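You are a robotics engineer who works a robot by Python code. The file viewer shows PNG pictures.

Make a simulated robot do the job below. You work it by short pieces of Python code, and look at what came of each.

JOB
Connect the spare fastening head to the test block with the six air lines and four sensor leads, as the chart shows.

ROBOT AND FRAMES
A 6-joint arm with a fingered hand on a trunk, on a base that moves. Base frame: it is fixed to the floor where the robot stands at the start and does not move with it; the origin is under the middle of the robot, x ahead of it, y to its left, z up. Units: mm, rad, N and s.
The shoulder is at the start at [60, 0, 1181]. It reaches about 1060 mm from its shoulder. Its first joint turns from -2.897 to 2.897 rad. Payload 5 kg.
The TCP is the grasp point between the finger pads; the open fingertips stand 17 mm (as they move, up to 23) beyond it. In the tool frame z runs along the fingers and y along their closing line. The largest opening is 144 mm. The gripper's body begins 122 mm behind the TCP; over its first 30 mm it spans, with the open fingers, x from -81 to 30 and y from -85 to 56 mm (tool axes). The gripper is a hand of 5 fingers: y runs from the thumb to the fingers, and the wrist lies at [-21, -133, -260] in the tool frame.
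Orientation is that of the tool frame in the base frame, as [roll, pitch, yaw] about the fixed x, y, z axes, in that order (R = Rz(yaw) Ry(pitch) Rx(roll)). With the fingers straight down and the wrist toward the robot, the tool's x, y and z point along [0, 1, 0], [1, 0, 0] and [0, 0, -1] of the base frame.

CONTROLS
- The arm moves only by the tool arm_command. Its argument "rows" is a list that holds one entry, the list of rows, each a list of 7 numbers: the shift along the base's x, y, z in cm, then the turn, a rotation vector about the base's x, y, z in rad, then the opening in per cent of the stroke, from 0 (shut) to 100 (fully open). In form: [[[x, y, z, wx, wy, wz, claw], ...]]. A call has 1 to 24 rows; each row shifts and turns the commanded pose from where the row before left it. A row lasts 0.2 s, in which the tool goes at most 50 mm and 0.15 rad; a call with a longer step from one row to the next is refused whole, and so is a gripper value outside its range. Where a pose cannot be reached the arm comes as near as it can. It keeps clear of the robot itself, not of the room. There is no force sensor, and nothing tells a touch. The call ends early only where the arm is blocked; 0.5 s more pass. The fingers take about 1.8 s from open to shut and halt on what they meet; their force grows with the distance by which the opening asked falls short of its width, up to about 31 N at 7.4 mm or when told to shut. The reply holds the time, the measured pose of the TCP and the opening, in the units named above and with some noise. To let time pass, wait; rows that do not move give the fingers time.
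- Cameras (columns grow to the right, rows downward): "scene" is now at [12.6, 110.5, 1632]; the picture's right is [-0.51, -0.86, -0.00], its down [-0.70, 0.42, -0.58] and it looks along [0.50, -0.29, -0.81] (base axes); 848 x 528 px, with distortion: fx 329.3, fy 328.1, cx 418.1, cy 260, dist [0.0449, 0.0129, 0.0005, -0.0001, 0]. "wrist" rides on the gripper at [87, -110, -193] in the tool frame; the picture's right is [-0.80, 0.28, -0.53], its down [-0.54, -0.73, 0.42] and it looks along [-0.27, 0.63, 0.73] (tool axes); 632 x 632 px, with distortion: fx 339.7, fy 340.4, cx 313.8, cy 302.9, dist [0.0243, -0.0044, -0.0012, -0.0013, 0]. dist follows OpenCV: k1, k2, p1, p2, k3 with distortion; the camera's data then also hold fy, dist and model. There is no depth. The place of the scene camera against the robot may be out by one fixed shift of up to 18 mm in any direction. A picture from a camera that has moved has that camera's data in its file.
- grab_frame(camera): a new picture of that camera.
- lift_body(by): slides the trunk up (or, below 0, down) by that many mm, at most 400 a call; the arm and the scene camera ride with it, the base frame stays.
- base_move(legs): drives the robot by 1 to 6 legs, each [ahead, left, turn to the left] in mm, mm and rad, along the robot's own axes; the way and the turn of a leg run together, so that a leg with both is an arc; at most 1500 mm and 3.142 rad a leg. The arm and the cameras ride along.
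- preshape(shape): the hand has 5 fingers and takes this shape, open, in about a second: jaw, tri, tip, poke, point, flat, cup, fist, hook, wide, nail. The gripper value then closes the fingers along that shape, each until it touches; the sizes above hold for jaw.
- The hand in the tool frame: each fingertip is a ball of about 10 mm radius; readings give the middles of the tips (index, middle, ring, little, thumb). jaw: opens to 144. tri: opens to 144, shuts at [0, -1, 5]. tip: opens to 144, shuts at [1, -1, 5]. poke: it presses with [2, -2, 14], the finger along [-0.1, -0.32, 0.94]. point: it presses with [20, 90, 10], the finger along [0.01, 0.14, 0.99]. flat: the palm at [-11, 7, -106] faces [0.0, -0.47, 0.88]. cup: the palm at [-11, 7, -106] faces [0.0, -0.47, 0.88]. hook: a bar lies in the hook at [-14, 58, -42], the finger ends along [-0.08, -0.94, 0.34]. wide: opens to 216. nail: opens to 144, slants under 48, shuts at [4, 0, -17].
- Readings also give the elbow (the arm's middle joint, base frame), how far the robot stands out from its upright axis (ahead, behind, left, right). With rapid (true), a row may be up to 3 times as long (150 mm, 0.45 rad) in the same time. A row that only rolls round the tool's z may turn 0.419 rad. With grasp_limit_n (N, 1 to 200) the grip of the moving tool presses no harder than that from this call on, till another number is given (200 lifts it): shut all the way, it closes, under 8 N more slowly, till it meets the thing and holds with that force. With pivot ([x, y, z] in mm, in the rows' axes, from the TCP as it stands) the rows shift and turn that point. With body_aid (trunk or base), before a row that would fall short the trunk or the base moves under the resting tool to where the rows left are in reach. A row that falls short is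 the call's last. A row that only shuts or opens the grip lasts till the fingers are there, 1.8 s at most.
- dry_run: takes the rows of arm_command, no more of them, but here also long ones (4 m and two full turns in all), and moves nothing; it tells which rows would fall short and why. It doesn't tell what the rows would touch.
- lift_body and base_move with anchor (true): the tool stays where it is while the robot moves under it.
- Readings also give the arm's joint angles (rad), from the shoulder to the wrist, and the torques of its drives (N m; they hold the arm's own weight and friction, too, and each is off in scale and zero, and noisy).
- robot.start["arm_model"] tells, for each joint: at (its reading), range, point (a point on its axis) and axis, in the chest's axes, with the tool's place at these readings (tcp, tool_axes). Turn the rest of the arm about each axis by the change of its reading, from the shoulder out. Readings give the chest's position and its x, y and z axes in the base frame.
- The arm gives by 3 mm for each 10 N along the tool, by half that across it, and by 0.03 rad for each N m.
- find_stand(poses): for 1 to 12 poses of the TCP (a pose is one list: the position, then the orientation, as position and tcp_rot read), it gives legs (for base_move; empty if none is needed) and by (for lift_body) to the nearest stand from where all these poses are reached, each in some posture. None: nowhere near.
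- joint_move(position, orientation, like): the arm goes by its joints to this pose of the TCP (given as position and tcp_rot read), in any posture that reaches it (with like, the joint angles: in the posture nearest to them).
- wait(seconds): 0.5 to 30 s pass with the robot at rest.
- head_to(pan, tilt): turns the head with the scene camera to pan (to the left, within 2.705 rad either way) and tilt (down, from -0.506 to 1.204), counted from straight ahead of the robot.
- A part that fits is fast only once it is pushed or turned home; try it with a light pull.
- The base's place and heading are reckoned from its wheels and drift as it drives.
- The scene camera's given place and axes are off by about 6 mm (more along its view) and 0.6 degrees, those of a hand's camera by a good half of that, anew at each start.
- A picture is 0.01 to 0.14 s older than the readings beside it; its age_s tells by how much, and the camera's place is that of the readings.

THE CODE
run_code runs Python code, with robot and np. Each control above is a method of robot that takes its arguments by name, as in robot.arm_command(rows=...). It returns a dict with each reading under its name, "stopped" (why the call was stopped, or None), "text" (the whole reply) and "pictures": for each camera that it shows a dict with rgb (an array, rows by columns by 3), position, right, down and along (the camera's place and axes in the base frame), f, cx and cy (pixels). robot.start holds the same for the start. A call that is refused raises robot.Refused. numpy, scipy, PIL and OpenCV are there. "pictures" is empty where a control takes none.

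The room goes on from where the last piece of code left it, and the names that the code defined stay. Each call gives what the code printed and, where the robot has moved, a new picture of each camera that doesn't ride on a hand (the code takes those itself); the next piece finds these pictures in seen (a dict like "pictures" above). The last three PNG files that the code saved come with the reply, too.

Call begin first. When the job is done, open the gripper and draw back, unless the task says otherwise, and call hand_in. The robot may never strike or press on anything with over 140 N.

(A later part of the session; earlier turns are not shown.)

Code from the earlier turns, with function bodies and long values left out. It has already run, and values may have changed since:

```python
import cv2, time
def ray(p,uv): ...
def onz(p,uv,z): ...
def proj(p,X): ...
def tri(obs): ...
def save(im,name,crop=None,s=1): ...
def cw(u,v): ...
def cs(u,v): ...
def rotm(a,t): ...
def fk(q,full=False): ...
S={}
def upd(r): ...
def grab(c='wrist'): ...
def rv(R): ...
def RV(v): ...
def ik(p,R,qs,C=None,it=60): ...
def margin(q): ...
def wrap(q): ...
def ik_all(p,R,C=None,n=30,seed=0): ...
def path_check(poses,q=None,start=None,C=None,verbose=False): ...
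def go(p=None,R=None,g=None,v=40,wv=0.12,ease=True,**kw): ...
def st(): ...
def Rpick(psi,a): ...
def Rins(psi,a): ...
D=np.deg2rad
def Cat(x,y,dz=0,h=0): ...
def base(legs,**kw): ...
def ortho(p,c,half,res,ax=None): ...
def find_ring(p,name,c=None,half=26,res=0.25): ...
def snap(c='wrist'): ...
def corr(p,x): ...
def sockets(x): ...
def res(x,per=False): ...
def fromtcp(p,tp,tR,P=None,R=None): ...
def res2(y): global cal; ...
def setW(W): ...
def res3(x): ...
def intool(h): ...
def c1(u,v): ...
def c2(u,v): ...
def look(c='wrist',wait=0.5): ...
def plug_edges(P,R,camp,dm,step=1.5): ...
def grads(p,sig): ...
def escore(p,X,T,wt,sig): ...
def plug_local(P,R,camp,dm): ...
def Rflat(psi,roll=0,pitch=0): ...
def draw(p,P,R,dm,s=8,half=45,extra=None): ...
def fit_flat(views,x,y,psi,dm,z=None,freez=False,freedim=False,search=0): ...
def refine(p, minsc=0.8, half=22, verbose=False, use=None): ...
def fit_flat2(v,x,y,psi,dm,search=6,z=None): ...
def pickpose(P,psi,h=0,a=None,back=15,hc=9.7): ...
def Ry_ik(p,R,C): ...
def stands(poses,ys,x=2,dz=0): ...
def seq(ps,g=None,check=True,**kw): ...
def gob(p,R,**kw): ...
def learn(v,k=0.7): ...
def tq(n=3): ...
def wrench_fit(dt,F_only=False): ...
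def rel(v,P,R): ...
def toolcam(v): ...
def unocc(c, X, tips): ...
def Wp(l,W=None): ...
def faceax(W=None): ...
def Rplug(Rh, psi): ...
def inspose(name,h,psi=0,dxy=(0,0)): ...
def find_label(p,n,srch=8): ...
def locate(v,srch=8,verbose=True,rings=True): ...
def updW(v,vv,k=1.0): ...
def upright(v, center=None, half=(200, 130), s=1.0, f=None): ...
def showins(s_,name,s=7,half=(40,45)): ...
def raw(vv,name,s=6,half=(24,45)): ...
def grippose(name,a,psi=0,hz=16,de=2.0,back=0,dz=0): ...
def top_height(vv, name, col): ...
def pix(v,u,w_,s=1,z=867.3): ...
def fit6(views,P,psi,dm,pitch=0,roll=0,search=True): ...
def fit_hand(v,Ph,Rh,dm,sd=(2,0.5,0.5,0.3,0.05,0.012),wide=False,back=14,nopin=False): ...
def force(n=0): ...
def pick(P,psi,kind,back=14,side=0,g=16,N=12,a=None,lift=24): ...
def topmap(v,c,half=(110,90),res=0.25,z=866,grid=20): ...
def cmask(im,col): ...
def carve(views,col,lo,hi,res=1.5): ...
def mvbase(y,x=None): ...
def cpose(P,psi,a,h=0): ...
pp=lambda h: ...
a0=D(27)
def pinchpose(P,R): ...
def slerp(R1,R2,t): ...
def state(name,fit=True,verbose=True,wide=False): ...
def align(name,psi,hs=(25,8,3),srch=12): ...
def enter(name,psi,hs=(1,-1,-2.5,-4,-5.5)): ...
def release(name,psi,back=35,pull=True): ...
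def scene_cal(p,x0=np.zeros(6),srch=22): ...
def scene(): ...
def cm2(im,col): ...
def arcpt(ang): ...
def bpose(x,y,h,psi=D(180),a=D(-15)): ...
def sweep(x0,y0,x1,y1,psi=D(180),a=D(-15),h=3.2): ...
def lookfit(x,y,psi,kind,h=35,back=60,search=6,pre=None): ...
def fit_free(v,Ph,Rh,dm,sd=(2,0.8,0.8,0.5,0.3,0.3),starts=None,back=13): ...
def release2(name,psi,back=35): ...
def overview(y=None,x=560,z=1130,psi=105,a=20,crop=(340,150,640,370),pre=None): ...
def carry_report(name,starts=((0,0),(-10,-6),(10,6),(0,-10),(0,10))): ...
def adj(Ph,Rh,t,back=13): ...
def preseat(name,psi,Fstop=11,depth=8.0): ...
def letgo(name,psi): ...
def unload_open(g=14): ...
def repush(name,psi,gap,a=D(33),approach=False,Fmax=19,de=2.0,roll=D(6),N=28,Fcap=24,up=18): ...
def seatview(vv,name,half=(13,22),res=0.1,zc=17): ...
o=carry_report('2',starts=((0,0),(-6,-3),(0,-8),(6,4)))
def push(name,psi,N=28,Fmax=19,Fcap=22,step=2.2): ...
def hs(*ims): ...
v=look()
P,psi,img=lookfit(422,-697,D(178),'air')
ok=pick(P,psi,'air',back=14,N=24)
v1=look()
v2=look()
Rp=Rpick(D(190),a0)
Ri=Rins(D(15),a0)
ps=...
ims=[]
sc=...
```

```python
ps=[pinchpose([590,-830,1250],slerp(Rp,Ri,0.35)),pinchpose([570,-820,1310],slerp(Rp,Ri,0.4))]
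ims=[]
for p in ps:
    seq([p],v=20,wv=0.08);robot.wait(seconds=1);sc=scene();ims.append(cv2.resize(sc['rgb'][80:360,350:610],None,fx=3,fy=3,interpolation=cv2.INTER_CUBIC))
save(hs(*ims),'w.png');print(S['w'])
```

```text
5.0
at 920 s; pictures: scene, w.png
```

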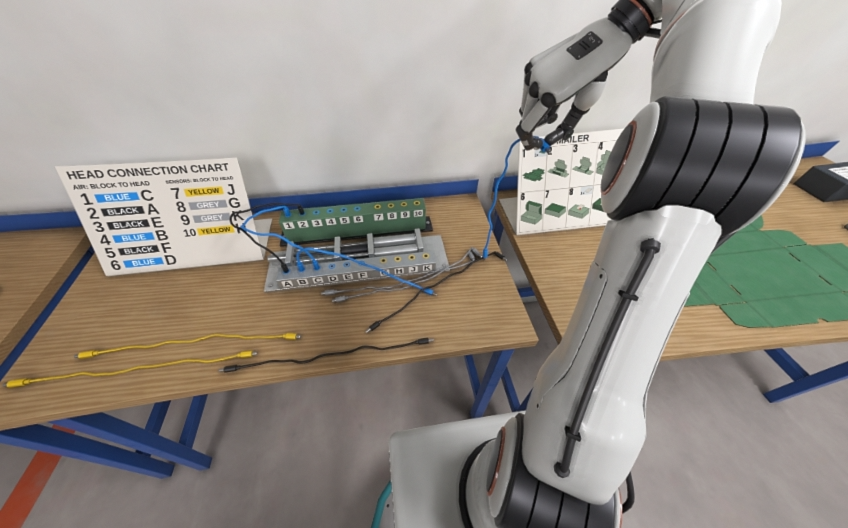

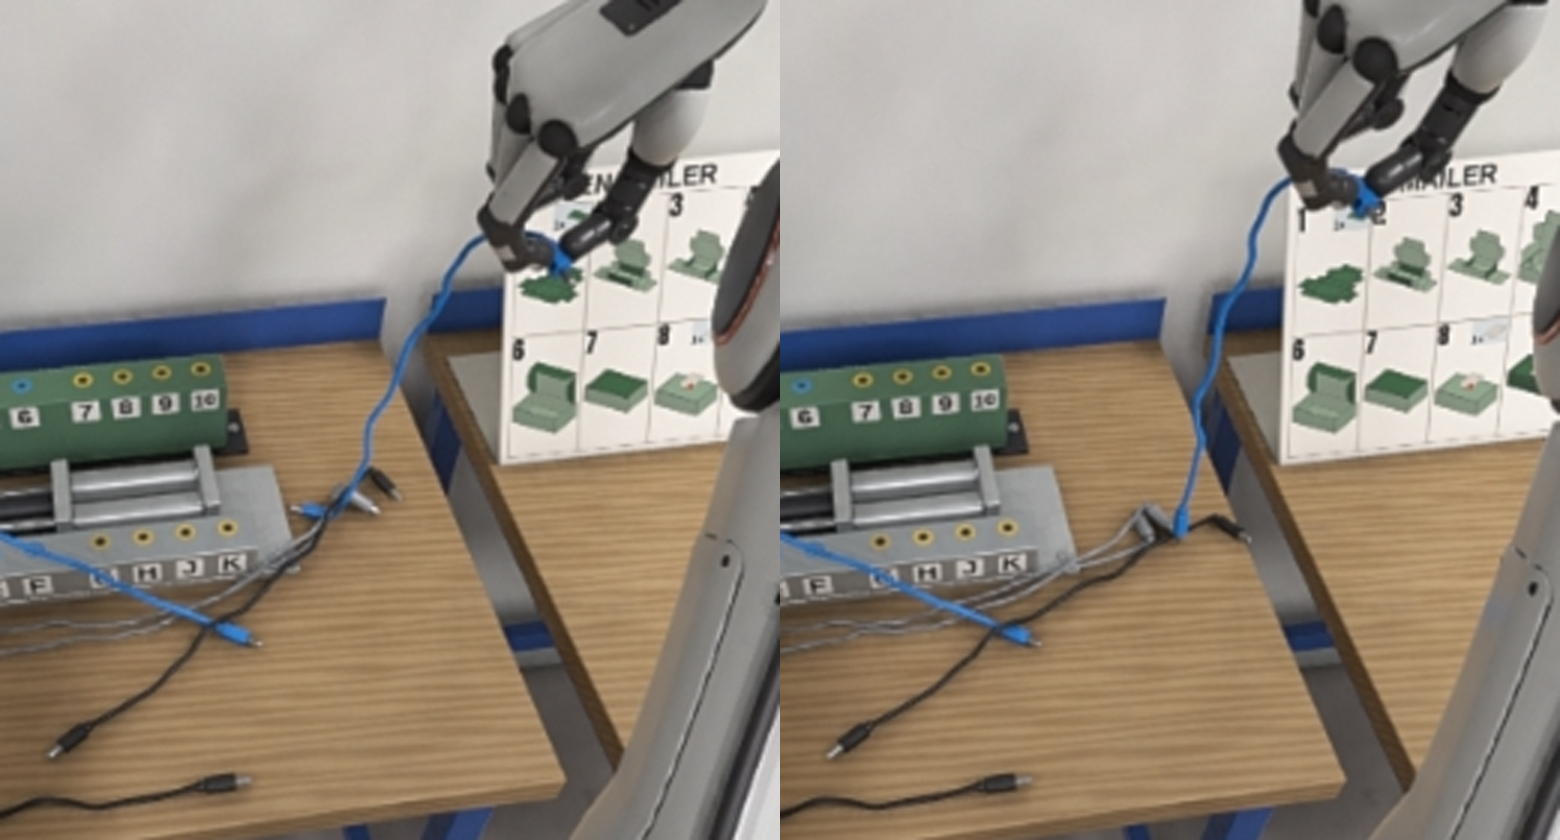

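```python
Rh_=slerp(Rp,Ri,0.5)
seq([pinchpose([550,-820,1400],Rh_),pinchpose([470,-780,1400],Rh_)],v=20,wv=0.08)
v=look();o=fit_free(v,S['Ph0'],S['Rh0'],S['dm'],sd=(2,0.8,0.8,0.5,0.2,0.15),starts=((0,0),(-10,-6),(10,6),(0,-10),(0,10)));o.sort(key=lambda a:-a[0])
save(hs(draw(toolcam(v),o[0][2],o[0][3],S['dm'],s=7,half=36),v['rgb']),'a.png')
ps=[pinchpose([500,30,1380],Rh_),pinchpose([500,30,1380],slerp(Rp,Ri,0.8)),pinchpose([520,-100,1220],Ri),pinchpose([560,-300,1000],Ri),inspose('D',0,D(15))]
stands(ps,[-400,-300,-200,-100])
```

```text
BAD PATH {'q': array([ 0.62 ,  0.1  ,  0.   ,  1.297, -1.313, -2.658,  1.967]), 'margin': np.float64(0.03), 'smin': np.float64(26.9), 'err': np.float64(0.0), 'jump': np.float64(0.16)}
Traceback (most recent call last):
  File "code117", line 3, in <module>
    seq([pinchpose([550,-820,1400],Rh_),pinchpose([470,-780,1400],Rh_)],v=20,wv=0.08)
    ~~~^^^^^^^^^^^^^^^^^^^^^^^^^^^^^^^^^^^^^^^^^^^^^^^^^^^^^^^^^^^^^^^^^^^^^^^^^^^^^^
  File "code26", line 5, in seq
    if c['margin']<0.04 or c['err']>1 or c['smin']<20: print('BAD PATH',c);raise RuntimeError('path')
                                                                           ^^^^^^^^^^^^^^^^^^^^^^^^^^
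RuntimeError: path
at 920 s; pictures: none, as the robot has not moved
```

```python
for t in (0.5,0.65,0.8,1.0):
  for yaw in (0,-20,-40):
    R=RV([0,0,D(yaw)])@slerp(Rp,Ri,t)
    c=path_check([pinchpose([560,-820,1400],R),pinchpose([490,-780,1400],R)]);print(t,yaw,c['margin'],c['smin'],c['q'])
for t,yaw in ((0.65,0),(0.65,-20),(0.8,0)):
    R=RV([0,0,D(yaw)])@slerp(Rp,Ri,t)
    ps=[pinchpose([500,30,1380],R),pinchpose([520,-100,1220],Ri),pinchpose([560,-300,1000],Ri),inspose('D',0,D(15))]
    print(t,yaw);stands(ps,[-400,-300,-200,-100])
```

```text
0.5 0 0.0 23.8 [ 0.596  0.151  0.     1.235 -1.322 -2.639  1.979]
0.5 -20 0.36 53.1 [ 0.627  0.004  0.     1.407 -1.628 -2.199  1.885]
0.5 -40 0.38 54.7 [ 0.622 -0.14   0.     1.557 -1.854 -1.849  1.955]
0.65 0 0.32 50.6 [ 0.681  0.034  0.     1.42  -1.395 -2.401  1.575]
0.65 -20 0.4 56.3 [ 0.692 -0.136  0.     1.599 -1.649 -1.986  1.54 ]
0.65 -40 0.44 58.8 [ 0.646 -0.296  0.     1.744 -1.894 -1.611  1.65 ]
0.8 0 0.35 53.2 [ 0.768 -0.057  0.     1.593 -1.348 -2.272  1.253]
0.8 -20 0.42 57.8 [ 0.765 -0.257  0.     1.785 -1.584 -1.838  1.216]
0.8 -40 0.44 59.6 [ 0.676 -0.439  0.     1.93  -1.856 -1.405  1.333]
1.0 0 0.37 55.2 [ 0.872 -0.131  0.     1.804 -1.185 -2.219  0.892]
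1.0 -20 0.44 59.6 [ 0.861 -0.373  0.     2.016 -1.396 -1.747  0.803]
1.0 -40 0.4 60.8 [ 0.723 -0.597  0.     2.17  -1.672 -1.208  0.863]
0.65 0
-400 [(0.53, 98), (0.18, 61), (0.14, 110), (0.49, 116)] [ 0.274  0.669  0.     2.076 -1.053 -1.294 -0.544]
-300 [(0.7, 108), (0.12, 92), (0.25, 126), (0.61, 122)] [ 0.475  0.723  0.     1.956 -1.234 -1.394 -0.432]
-200 [(0.84, 115), (0.15, 121), (0.43, 131), (0.79, 118)] [ 0.642  0.808  0.     1.771 -1.365 -1.515 -0.296]
-100 [(0.83, 115), (0.26, 132), (0.66, 122), (1.05, 104)] [ 0.776  0.931  0.     1.516 -1.439 -1.663 -0.13 ]
0.65 -20
-400 [(0.06, 93), (0.18, 61), (0.14, 110), (0.49, 116)] [ 0.274  0.669  0.     2.076 -1.053 -1.294 -0.544]
-300 [(0.26, 90), (0.12, 92), (0.25, 126), (0.61, 122)] [ 0.475  0.723  0.     1.956 -1.234 -1.394 -0.432]
-200 [(0.5, 94), (0.15, 121), (0.43, 131), (0.79, 118)] [ 0.642  0.808  0.     1.771 -1.365 -1.515 -0.296]
-100 [(0.71, 107), (0.26, 132), (0.66, 122), (1.05, 104)] [ 0.776  0.931  0.     1.516 -1.439 -1.663 -0.13 ]
0.8 0
-400 [(0.45, 77), (0.18, 61), (0.14, 110), (0.49, 116)] [ 0.274  0.669  0.     2.076 -1.053 -1.294 -0.544]
-300 [(0.68, 87), (0.12, 92), (0.25, 126), (0.61, 122)] [ 0.475  0.723  0.     1.956 -1.234 -1.394 -0.432]
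-200 [(0.65, 103), (0.15, 121), (0.43, 131), (0.79, 118)] [ 0.642  0.808  0.     1.771 -1.365 -1.515 -0.296]
-100 [(0.64, 116), (0.26, 132), (0.66, 122), (1.05, 104)] [ 0.776  0.931  0.     1.516 -1.439 -1.663 -0.13 ]
at 920 s; pictures: none, as the robot has not moved
```

```python
Rh_=slerp(Rp,Ri,0.65)
seq([pinchpose([560,-820,1400],Rh_),pinchpose([480,-780,1400],Rh_)],v=20,wv=0.08);robot.wait(seconds=1)
v=look();o=fit_free(v,S['Ph0'],S['Rh0'],S['dm'],sd=(2,0.8,0.8,0.5,0.2,0.15),starts=((0,0),(-10,-6),(10,6),(0,-10),(0,10)));o.sort(key=lambda a:-a[0])
save(hs(draw(toolcam(v),o[0][2],o[0][3],S['dm'],s=7,half=36),v['rgb']),'a.png')
```

```text
(0, 0) [ 0.2  1.2 -0.7  0.1 -1.6  2.2] 78.2
(-10, -6) [  0.8   1.5  -0.6  11.4 -17.9  -7.7] 108.4
(10, 6) [-3.2  0.5 -0.3  8.6  2.7  5. ] 80.0
(0, -10) [ -0.6   1.5  -1.   19.7  -5.4 -13.9] 100.9
(0, 10) [ -2.4  -0.4   0.3 -10.1  16.1  -0.9] 76.3
at 930 s; pictures: scene, a.png
```

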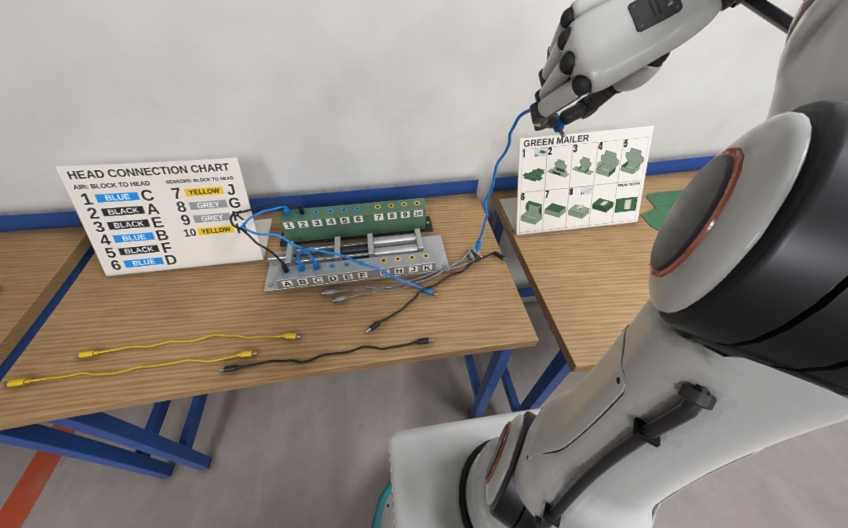

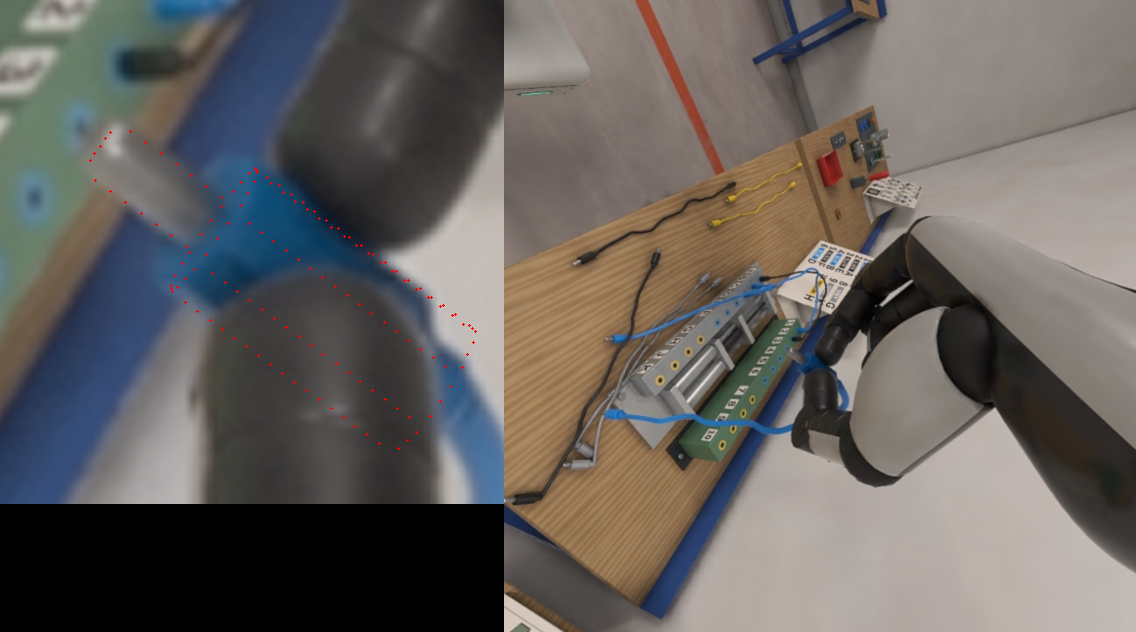

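```python
ps=[pinchpose([540,220,1370],Rpick(D(235),D(-20))),pinchpose([540,100,1270],Rpick(D(245),D(-10))),pinchpose([540,-70,1120],Rpick(D(255),D(5))),pinchpose([540,-170,980],Rpick(D(260),D(20))),pickpose([540,-215],D(262),0)]
stands(ps,[-450,-400,-350,-300,-200,-100])
ps=[pinchpose([520,240,1370],Rpick(D(215),D(-25))),pinchpose([530,110,1270],Rpick(D(225),D(-15))),pinchpose([540,-70,1120],Rpick(D(240),D(0))),pinchpose([540,-170,980],Rpick(D(252),D(20))),pickpose([540,-215],D(258),0)]
stands(ps,[-450,-400,-350,-300,-200,-100])
```

```text
-450 [None, None, (0.19, 24), (0.46, 48), (0.56, 46)] [-0.522  1.277  0.     0.814 -2.213 -2.301  1.651]
-400 [None, None, (0.35, 42), (0.57, 61), (0.52, 61)] [-0.461  1.185  0.     0.993 -2.345 -2.164  1.505]
-350 [None, None, (0.43, 54), (0.6, 71), (0.41, 71)] [-0.395  1.119  0.     1.123 -2.449 -2.067  1.394]
-300 [None, (0.32, 29), (0.47, 61), (0.52, 78), (0.32, 78)] [-0.325  1.069  0.     1.221 -2.538 -1.992  1.302]
-200 [(0.52, 30), (0.37, 49), (0.5, 70), (0.37, 87), (0.17, 88)] [-0.176  1.006  0.     1.346 -2.695 -1.887  1.146]
-100 [(0.5, 51), (0.28, 51), (0.49, 73), (0.24, 91), (0.03, 91)] [-0.019  0.984  0.     1.392 -2.834 -1.824  1.013]
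-450 [None, (0.37, 19), (0.72, 60), (0.51, 50), (0.55, 44)] [-0.503  1.286  0.     0.796 -2.171 -2.308  1.703]
-400 [None, (0.74, 51), (0.74, 70), (0.6, 62), (0.56, 59)] [-0.441  1.195  0.     0.973 -2.302 -2.175  1.555]
-350 [(0.4, 22), (0.94, 66), (0.75, 76), (0.66, 71), (0.46, 69)] [-0.375  1.13   0.     1.1   -2.404 -2.083  1.443]
-300 [(0.75, 53), (1.0, 76), (0.74, 81), (0.58, 77), (0.37, 76)] [-0.306  1.082  0.     1.195 -2.492 -2.013  1.35 ]
-200 [(0.9, 78), (0.93, 87), (0.7, 85), (0.45, 85), (0.22, 85)] [-0.157  1.023  0.     1.314 -2.645 -1.917  1.195]
-100 [(0.99, 90), (0.8, 91), (0.63, 83), (0.33, 87), (0.08, 89)] [-0.002  1.003  0.     1.352 -2.779 -1.863  1.062]
at 930 s; pictures: none, as the robot has not moved
```

```python
mvbase(-270)
seq([pinchpose([490,-150,1400],Rpick(D(200),D(-28))),pinchpose([515,220,1390],Rpick(D(215),D(-25)))],v=30,wv=0.08);robot.wait(seconds=2)
v=look();sc=scene();save(hs(v['rgb'],cv2.resize(sc['rgb'][100:420,0:420],None,fx=2,fy=2,interpolation=cv2.INTER_CUBIC)),'w.png')
```

```text
[8.1, -267.1, 0.001]
at 945 s; pictures: scene, w.png
```

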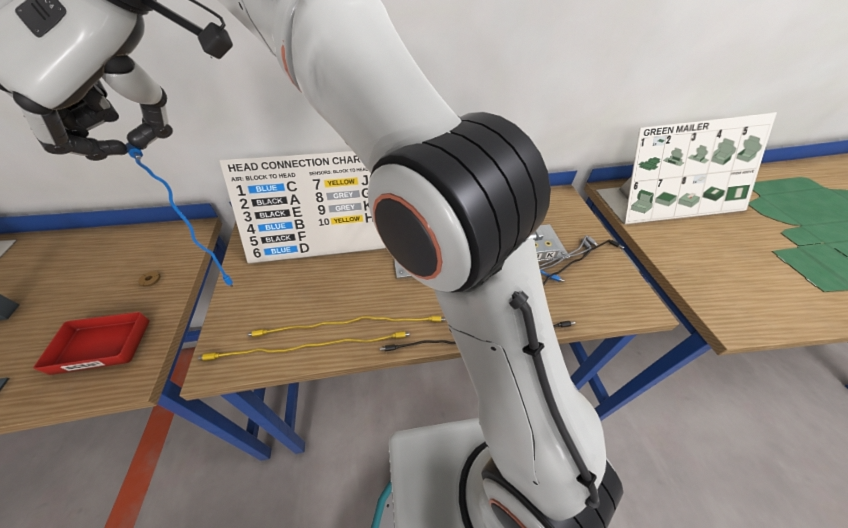

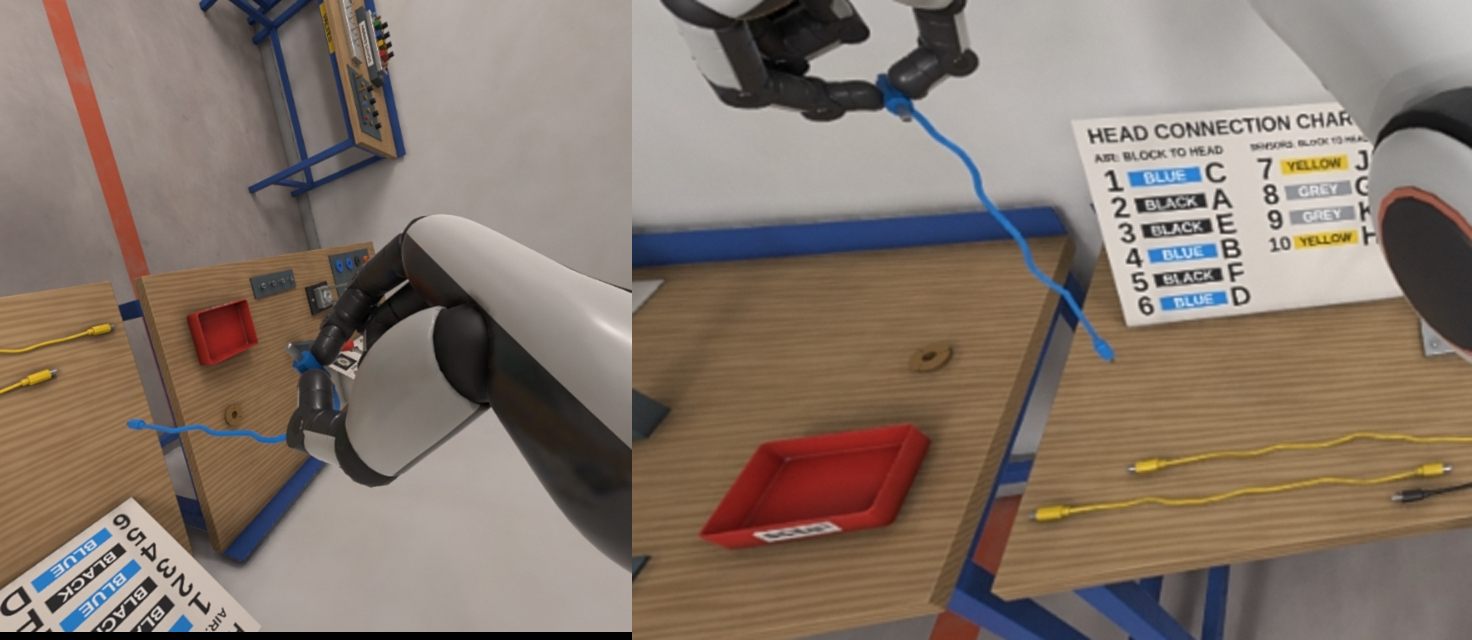

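```python
print(tri([(v,(129,425)),(sc,(232,286))]))
print(pix(v,112,282,z=860.4),pix(v,150,420,z=860.4),pix(v,100,328),pix(v,45,376))
```

```text
(array([623.847, 302.872, 926.248]), [array([-3.5,  2.2]), array([-2.5,  0.1])])
[381.109 385.004 860.4  ] [652.988 376.813 860.4  ] [458.314 337.959 867.3  ] [508.63  243.108 867.3  ]
at 945 s; pictures: none, as the robot has not moved
```

```python
ps=[pinchpose([490,220,1325],Rpick(D(217),D(-22))),pinchpose([505,110,1275],Rpick(D(228),D(-12))),pinchpose([525,10,1205],Rpick(D(238),D(-2))),pinchpose([538,-85,1105],Rpick(D(247),D(10))),pinchpose([540,-160,980],Rpick(D(256),D(22))),pickpose([538,-205],D(260),40)]
print(path_check(ps))
seq(ps,v=20,wv=0.06)
v=look();learn(v,1);sc=scene();o=fit_free(v,S['Ph0'],S['Rh0'],S['dm'],sd=(2,0.8,0.8,0.5,0.3,0.2),starts=((0,0),(-10,-6),(-25,-8),(0,-10),(-35,-5)));o.sort(key=lambda a:-a[0])
save(hs(draw(toolcam(v),o[0][2],o[0][3],S['dm'],s=7,half=36),v['rgb'],topmap(v,(560,-200),half=(130,130),res=0.42)),'w.png')
```

```text
{'q': array([-0.282,  0.958,  0.   ,  1.314, -2.529, -2.017,  1.307]), 'margin': np.float64(0.33), 'smin': np.float64(71.5), 'err': np.float64(0.0), 'jump': np.float64(0.1)}
(0, 0) [-3.6  1.1 -0.9  2.1  0.6  6.1] 61.9
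(-10, -6) [  0.8   0.2  -0.2   1.5 -16.4 -15. ] 62.5
(-25, -8) [ -1.3  -1.2   0.7 -16.7 -22.2 -23.2] 70.7
(0, -10) [  0.3  -0.3   0.1  17.4 -12.4 -12. ] 57.0
(-35, -5) [  1.4  -0.9   0.   17.8 -18.  -20.6] 64.1
at 965 s; pictures: scene, w.png
```

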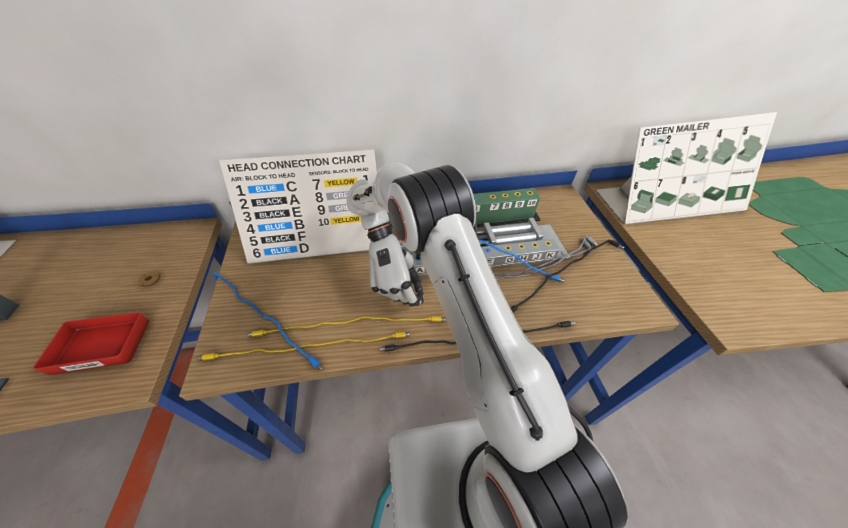

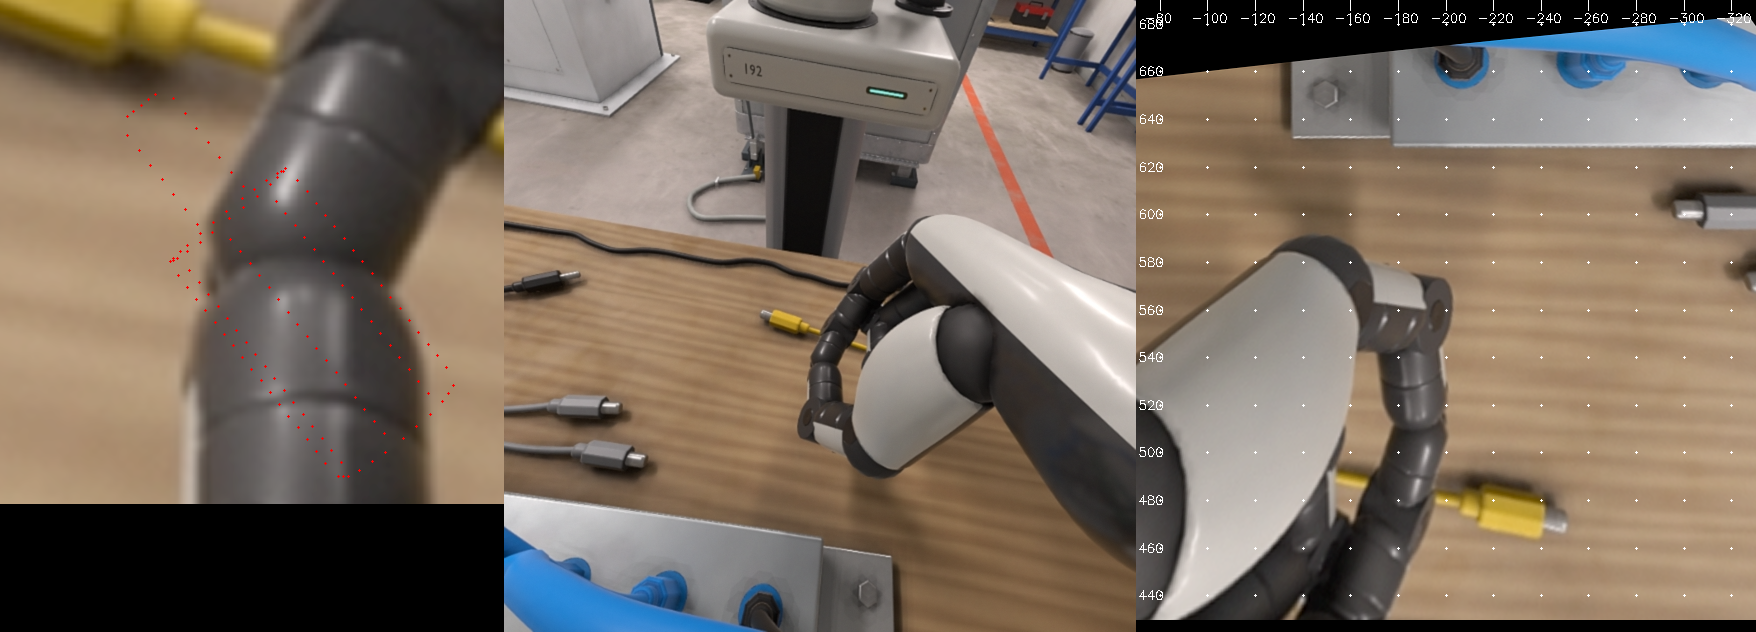

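```python
print('ends',pix(sc,321,368),pix(sc,214,273))
seq([pinchpose([538,-205,1000],Rpick(D(250),a0)),pinchpose([520,-180,1060],Rpick(D(210),a0))],g=16,v=30,grasp_limit_n=5)
mvbase(50)
seq([pinchpose([500,60,1040],Rpick(D(210),a0))],v=30)
v=look();learn(v,1);sc=scene()
save(hs(v['rgb'],topmap(v,(540,180),half=(240,190),res=0.6)),'w.png')
```

```text
ends [385.478  70.038 867.3  ] [730.333 390.511 867.3  ]
[1.5, 54.6, 0.009]
at 975 s; pictures: scene, w.png
```

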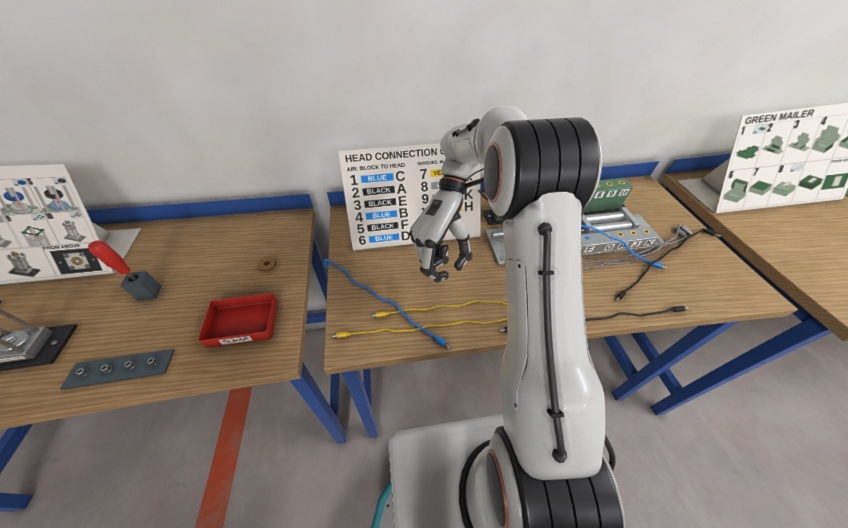

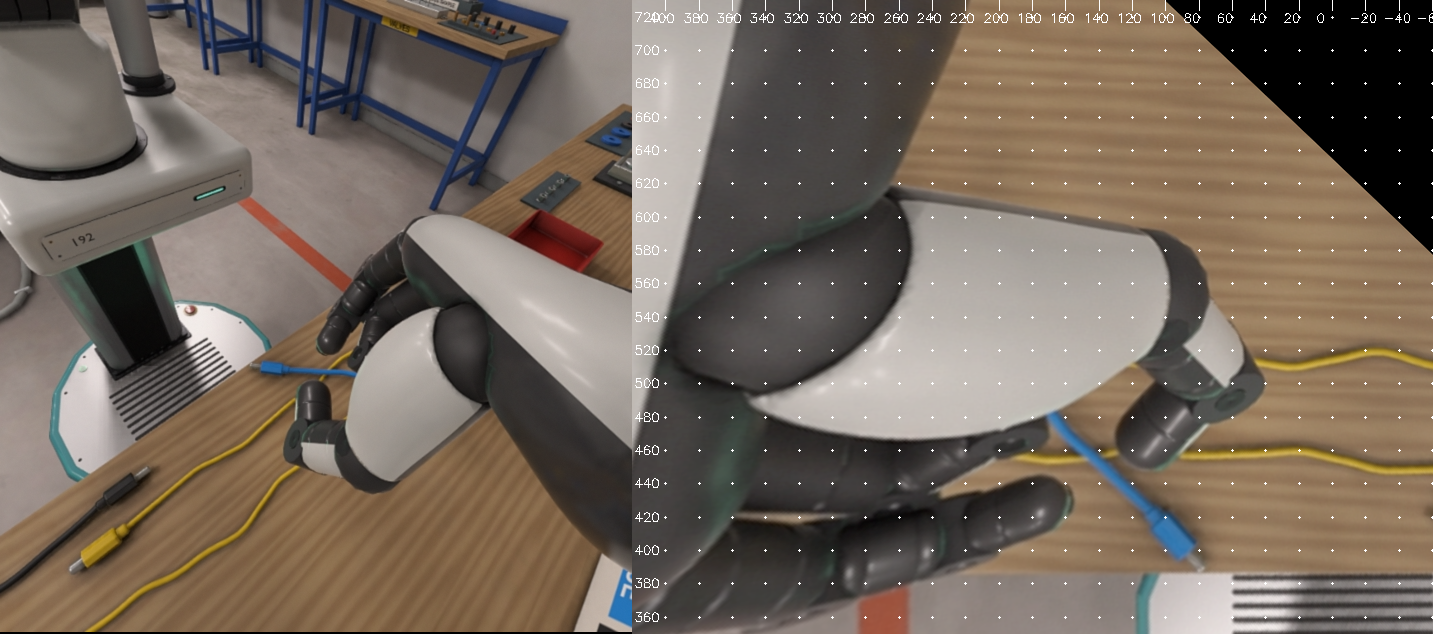

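```python
P,psi,img=lookfit(398,85,D(220),'air')
save(img,'b.png')
ok=pick(P,psi,'air',back=14,N=26);print(ok)
```

```text
plug [396.951  86.764 867.3  ] 218.2 110
 h 8 [0.087 1.453 0.418] [0.22  0.137 0.598]
 h 4 [-0.22   1.395  0.196] [ 0.248 -0.039  0.385]
 h 2 [-0.048  1.08   0.04 ] [0.515 0.105 0.124]
 h 0.7 [-1.07   2.271  1.242] [-0.536 -0.225  2.089]
 h -0.6 [-0.564  2.315  2.084] [0.127 0.631 5.249]
 shut 10.7 [  4.3  12.7 -16.2] [  3.8 -18.3 -19.2] [ 1.091 -0.68   3.595]
 table fit [-0.981 -1.114 -0.     0.694  0.005  6.622] 123 [14.907 -3.339 -7.806] [ 0.887 -0.118  0.447]
 lifted 8.8 [  5.   13.5 -16.6] [  3.3 -16.5 -18.2] [ 0.295 -0.072 -0.035  3.734 -3.598 -0.613] 120
True
at 992 s; pictures: scene, b.png, a.png
```

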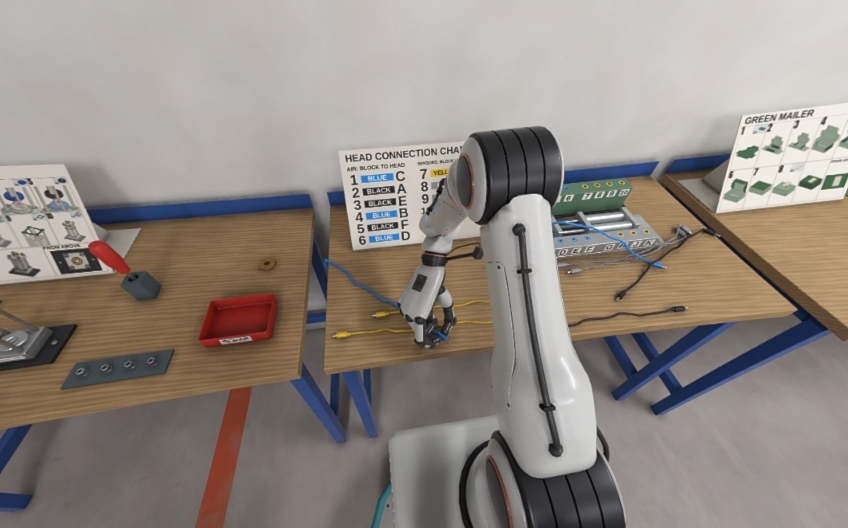

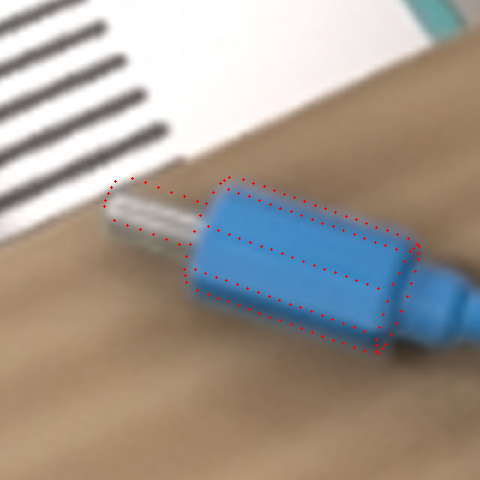

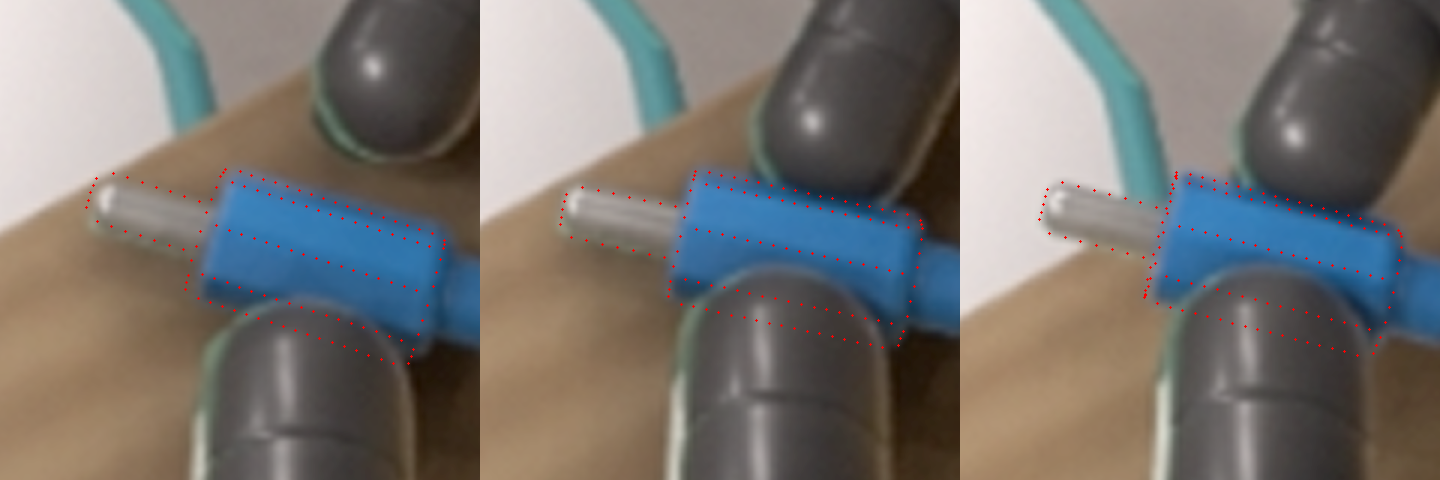

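```python
S['Ph0'],S['Rh0']=S['Ph'],S['Rh']
seq([pinchpose([450,50,925],Rpick(D(228),a0)),pinchpose([510,20,935],Rpick(D(232),a0))],v=15,wv=0.06);print(S['w'])
mvbase(-230);print(S['w'],S['p'])
seq([pinchpose([520,-270,945],Rpick(D(205),a0))],v=15,wv=0.06)
o=carry_report('D');sc=scene();save(cv2.resize(sc['rgb'][130:420,150:650],None,fx=3,fy=3,interpolation=cv2.INTER_CUBIC),'w.png')
```

```text
8.9
[2.1, -233.1, 0.002]
8.8 [ 506.1 -273.2  918.8]
8.4 [  5.   13.5 -16.6   2.9 -16.6 -19.5]
(0, 0) [ 0.   0.1 -0.1  2.2  1.3 -3.8] 134.7
(-10, -6) [-0.1  0.1  0.  -0.1 -1.6 -1.4] 135.0
(10, 6) [ 0.   0.1 -0.1  1.6  0.9 -3.4] 134.7
(0, -10) [ 0.   0.1 -0.1  2.2  1.2 -3.7] 134.6
(0, 10) [-0.   0.1 -0.1  0.6  0.5 -3. ] 135.0
at 1001 s; pictures: scene, a.png, w.png
```

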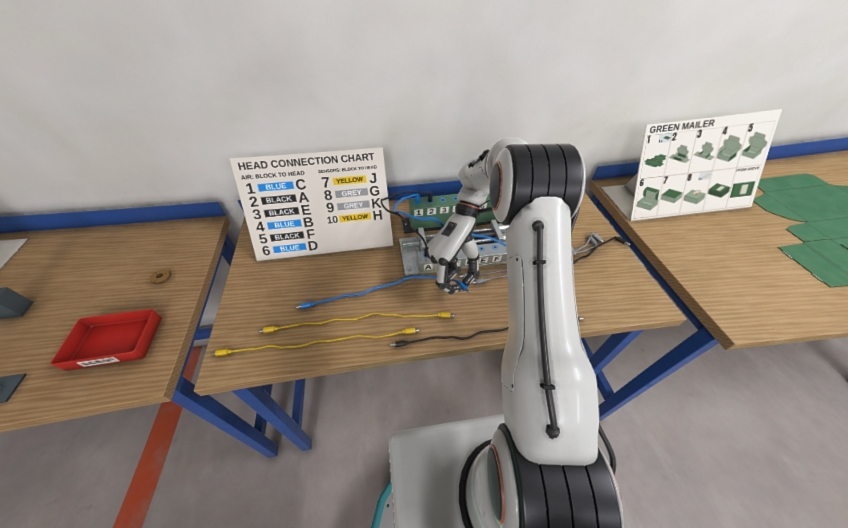

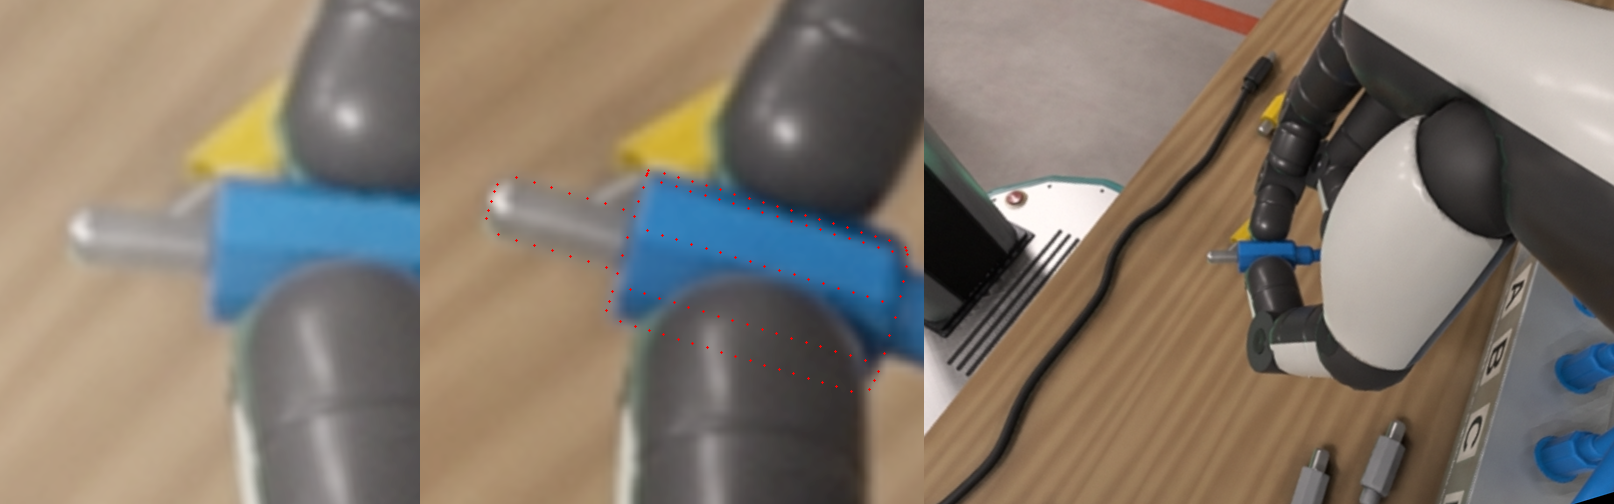

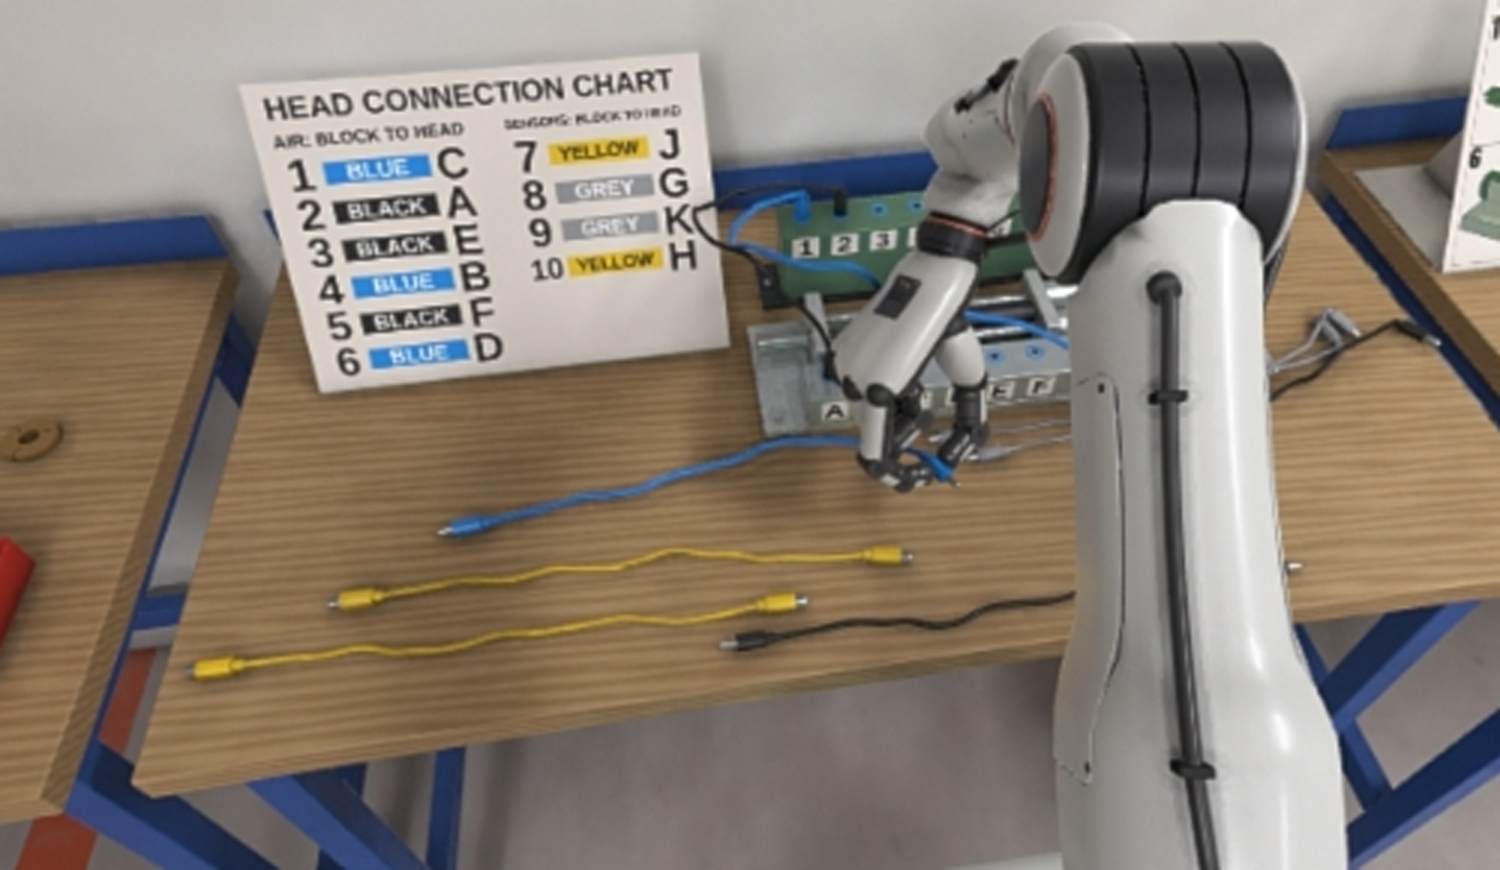

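```python
S['Ph0'],S['Rh0']=S['Ph'],S['Rh']=o[0][2:]
psi1=D(15);pe,Re=inspose('D',20,psi1,(-60,5));R0=S['Rc'].copy()
ps=[pinchpose([540,-295,950],slerp(R0,Re,0.35)),pinchpose([570,-320,958],slerp(R0,Re,0.7)),(pe,Re)]
seq(ps,v=15,wv=0.06)
o=carry_report('D');v=look(wait=0);save(upright(v,s=2,half=(260,190))[0],'w.png')
```

```text
4.7 [  5.4  10.6 -15.7   5.4 -16.4 -16.5]
(0, 0) [ 0.2  1.3 -0.5  5.8  1.6 -5.6] 149.1
(-10, -6) [ 0.6  1.  -0.8  8.1 -1.2 -3. ] 145.8
(10, 6) [ 0.2  1.3 -0.6  5.7  1.6 -5.6] 149.1
(0, -10) [ 0.2  1.3 -0.6  5.7  1.6 -5.5] 149.1
(0, 10) [ 0.6  1.4 -0.3  9.4 -2.4 -2.4] 146.1
at 1010 s; pictures: scene, a.png, w.png
```

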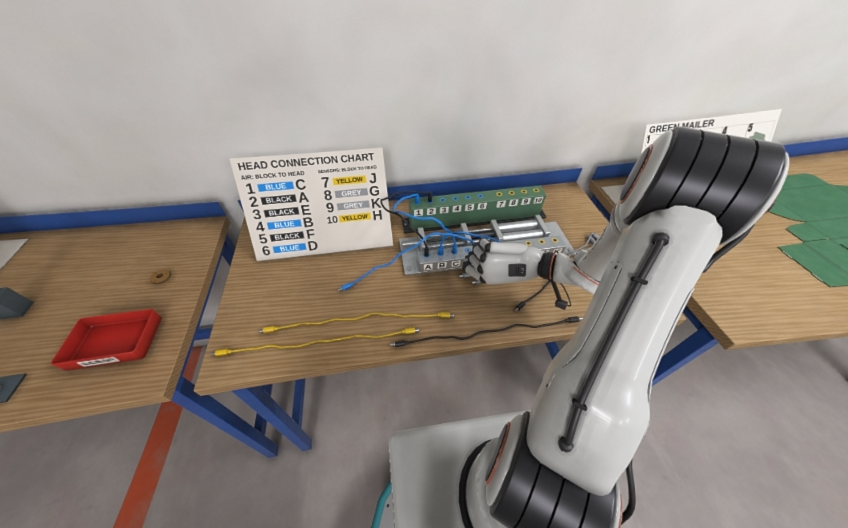

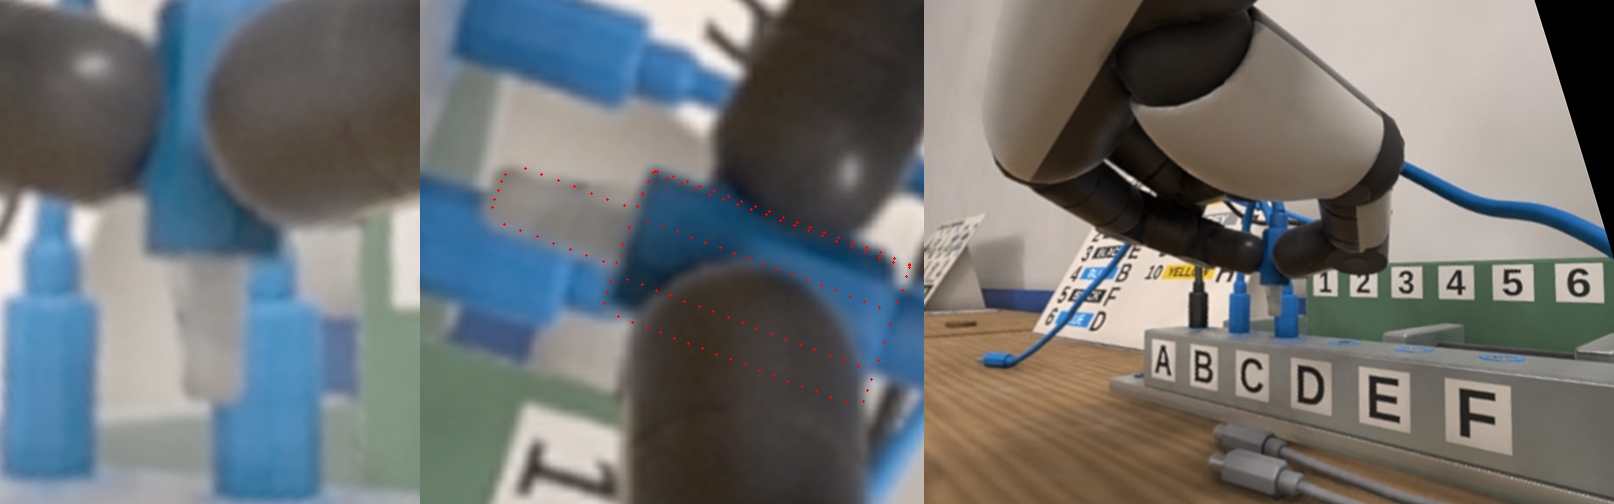

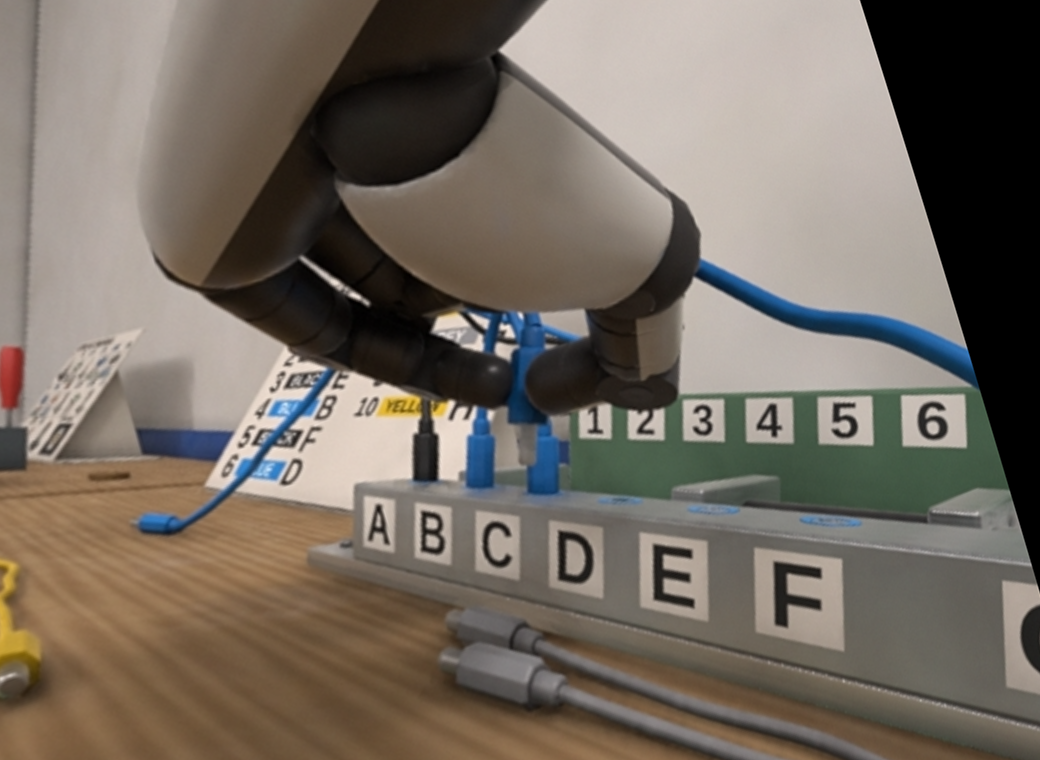

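```python
S['Ph0'],S['Rh0']=S['Ph'],S['Rh']=o[0][2:]
ims=align('D',psi1,hs=(20,8,3),srch=16);print(S['w'])
save(hs(*ims),'a.png');save(upright(look(wait=0),s=2,half=(260,190))[0],'w.png')
```

```text
loc 3 4 5 A B C D E F [-5.286 -8.867  0.71   0.884 -0.388 -3.873] res 0.07
fit [ 0.   0.1  0.   0.3 -0.1 -0. ] 128
tip [ 1.5  0.8 19.5] tilt [2.5 0.4] fit [-0.4 -0.  -0.1  3.3  2.4  0.2] 103 F [0. 0. 0.] w 4.9
tip [ 0.9 -0.7  7.9] tilt [-0.4 -0.6] fit [-0.1  0.1 -0.1  2.7  1.8  0.6] 106 F [0. 0. 0.] w 4.9
tip [-1.2  1.1  3.5] tilt [-1.7 -0.3] fit [ 0.3  0.2 -0.1 -0.2  0.4  0.6] 101 F [0. 0. 0.] w 4.9
4.9
at 1018 s; pictures: scene, a.png, w.png
```

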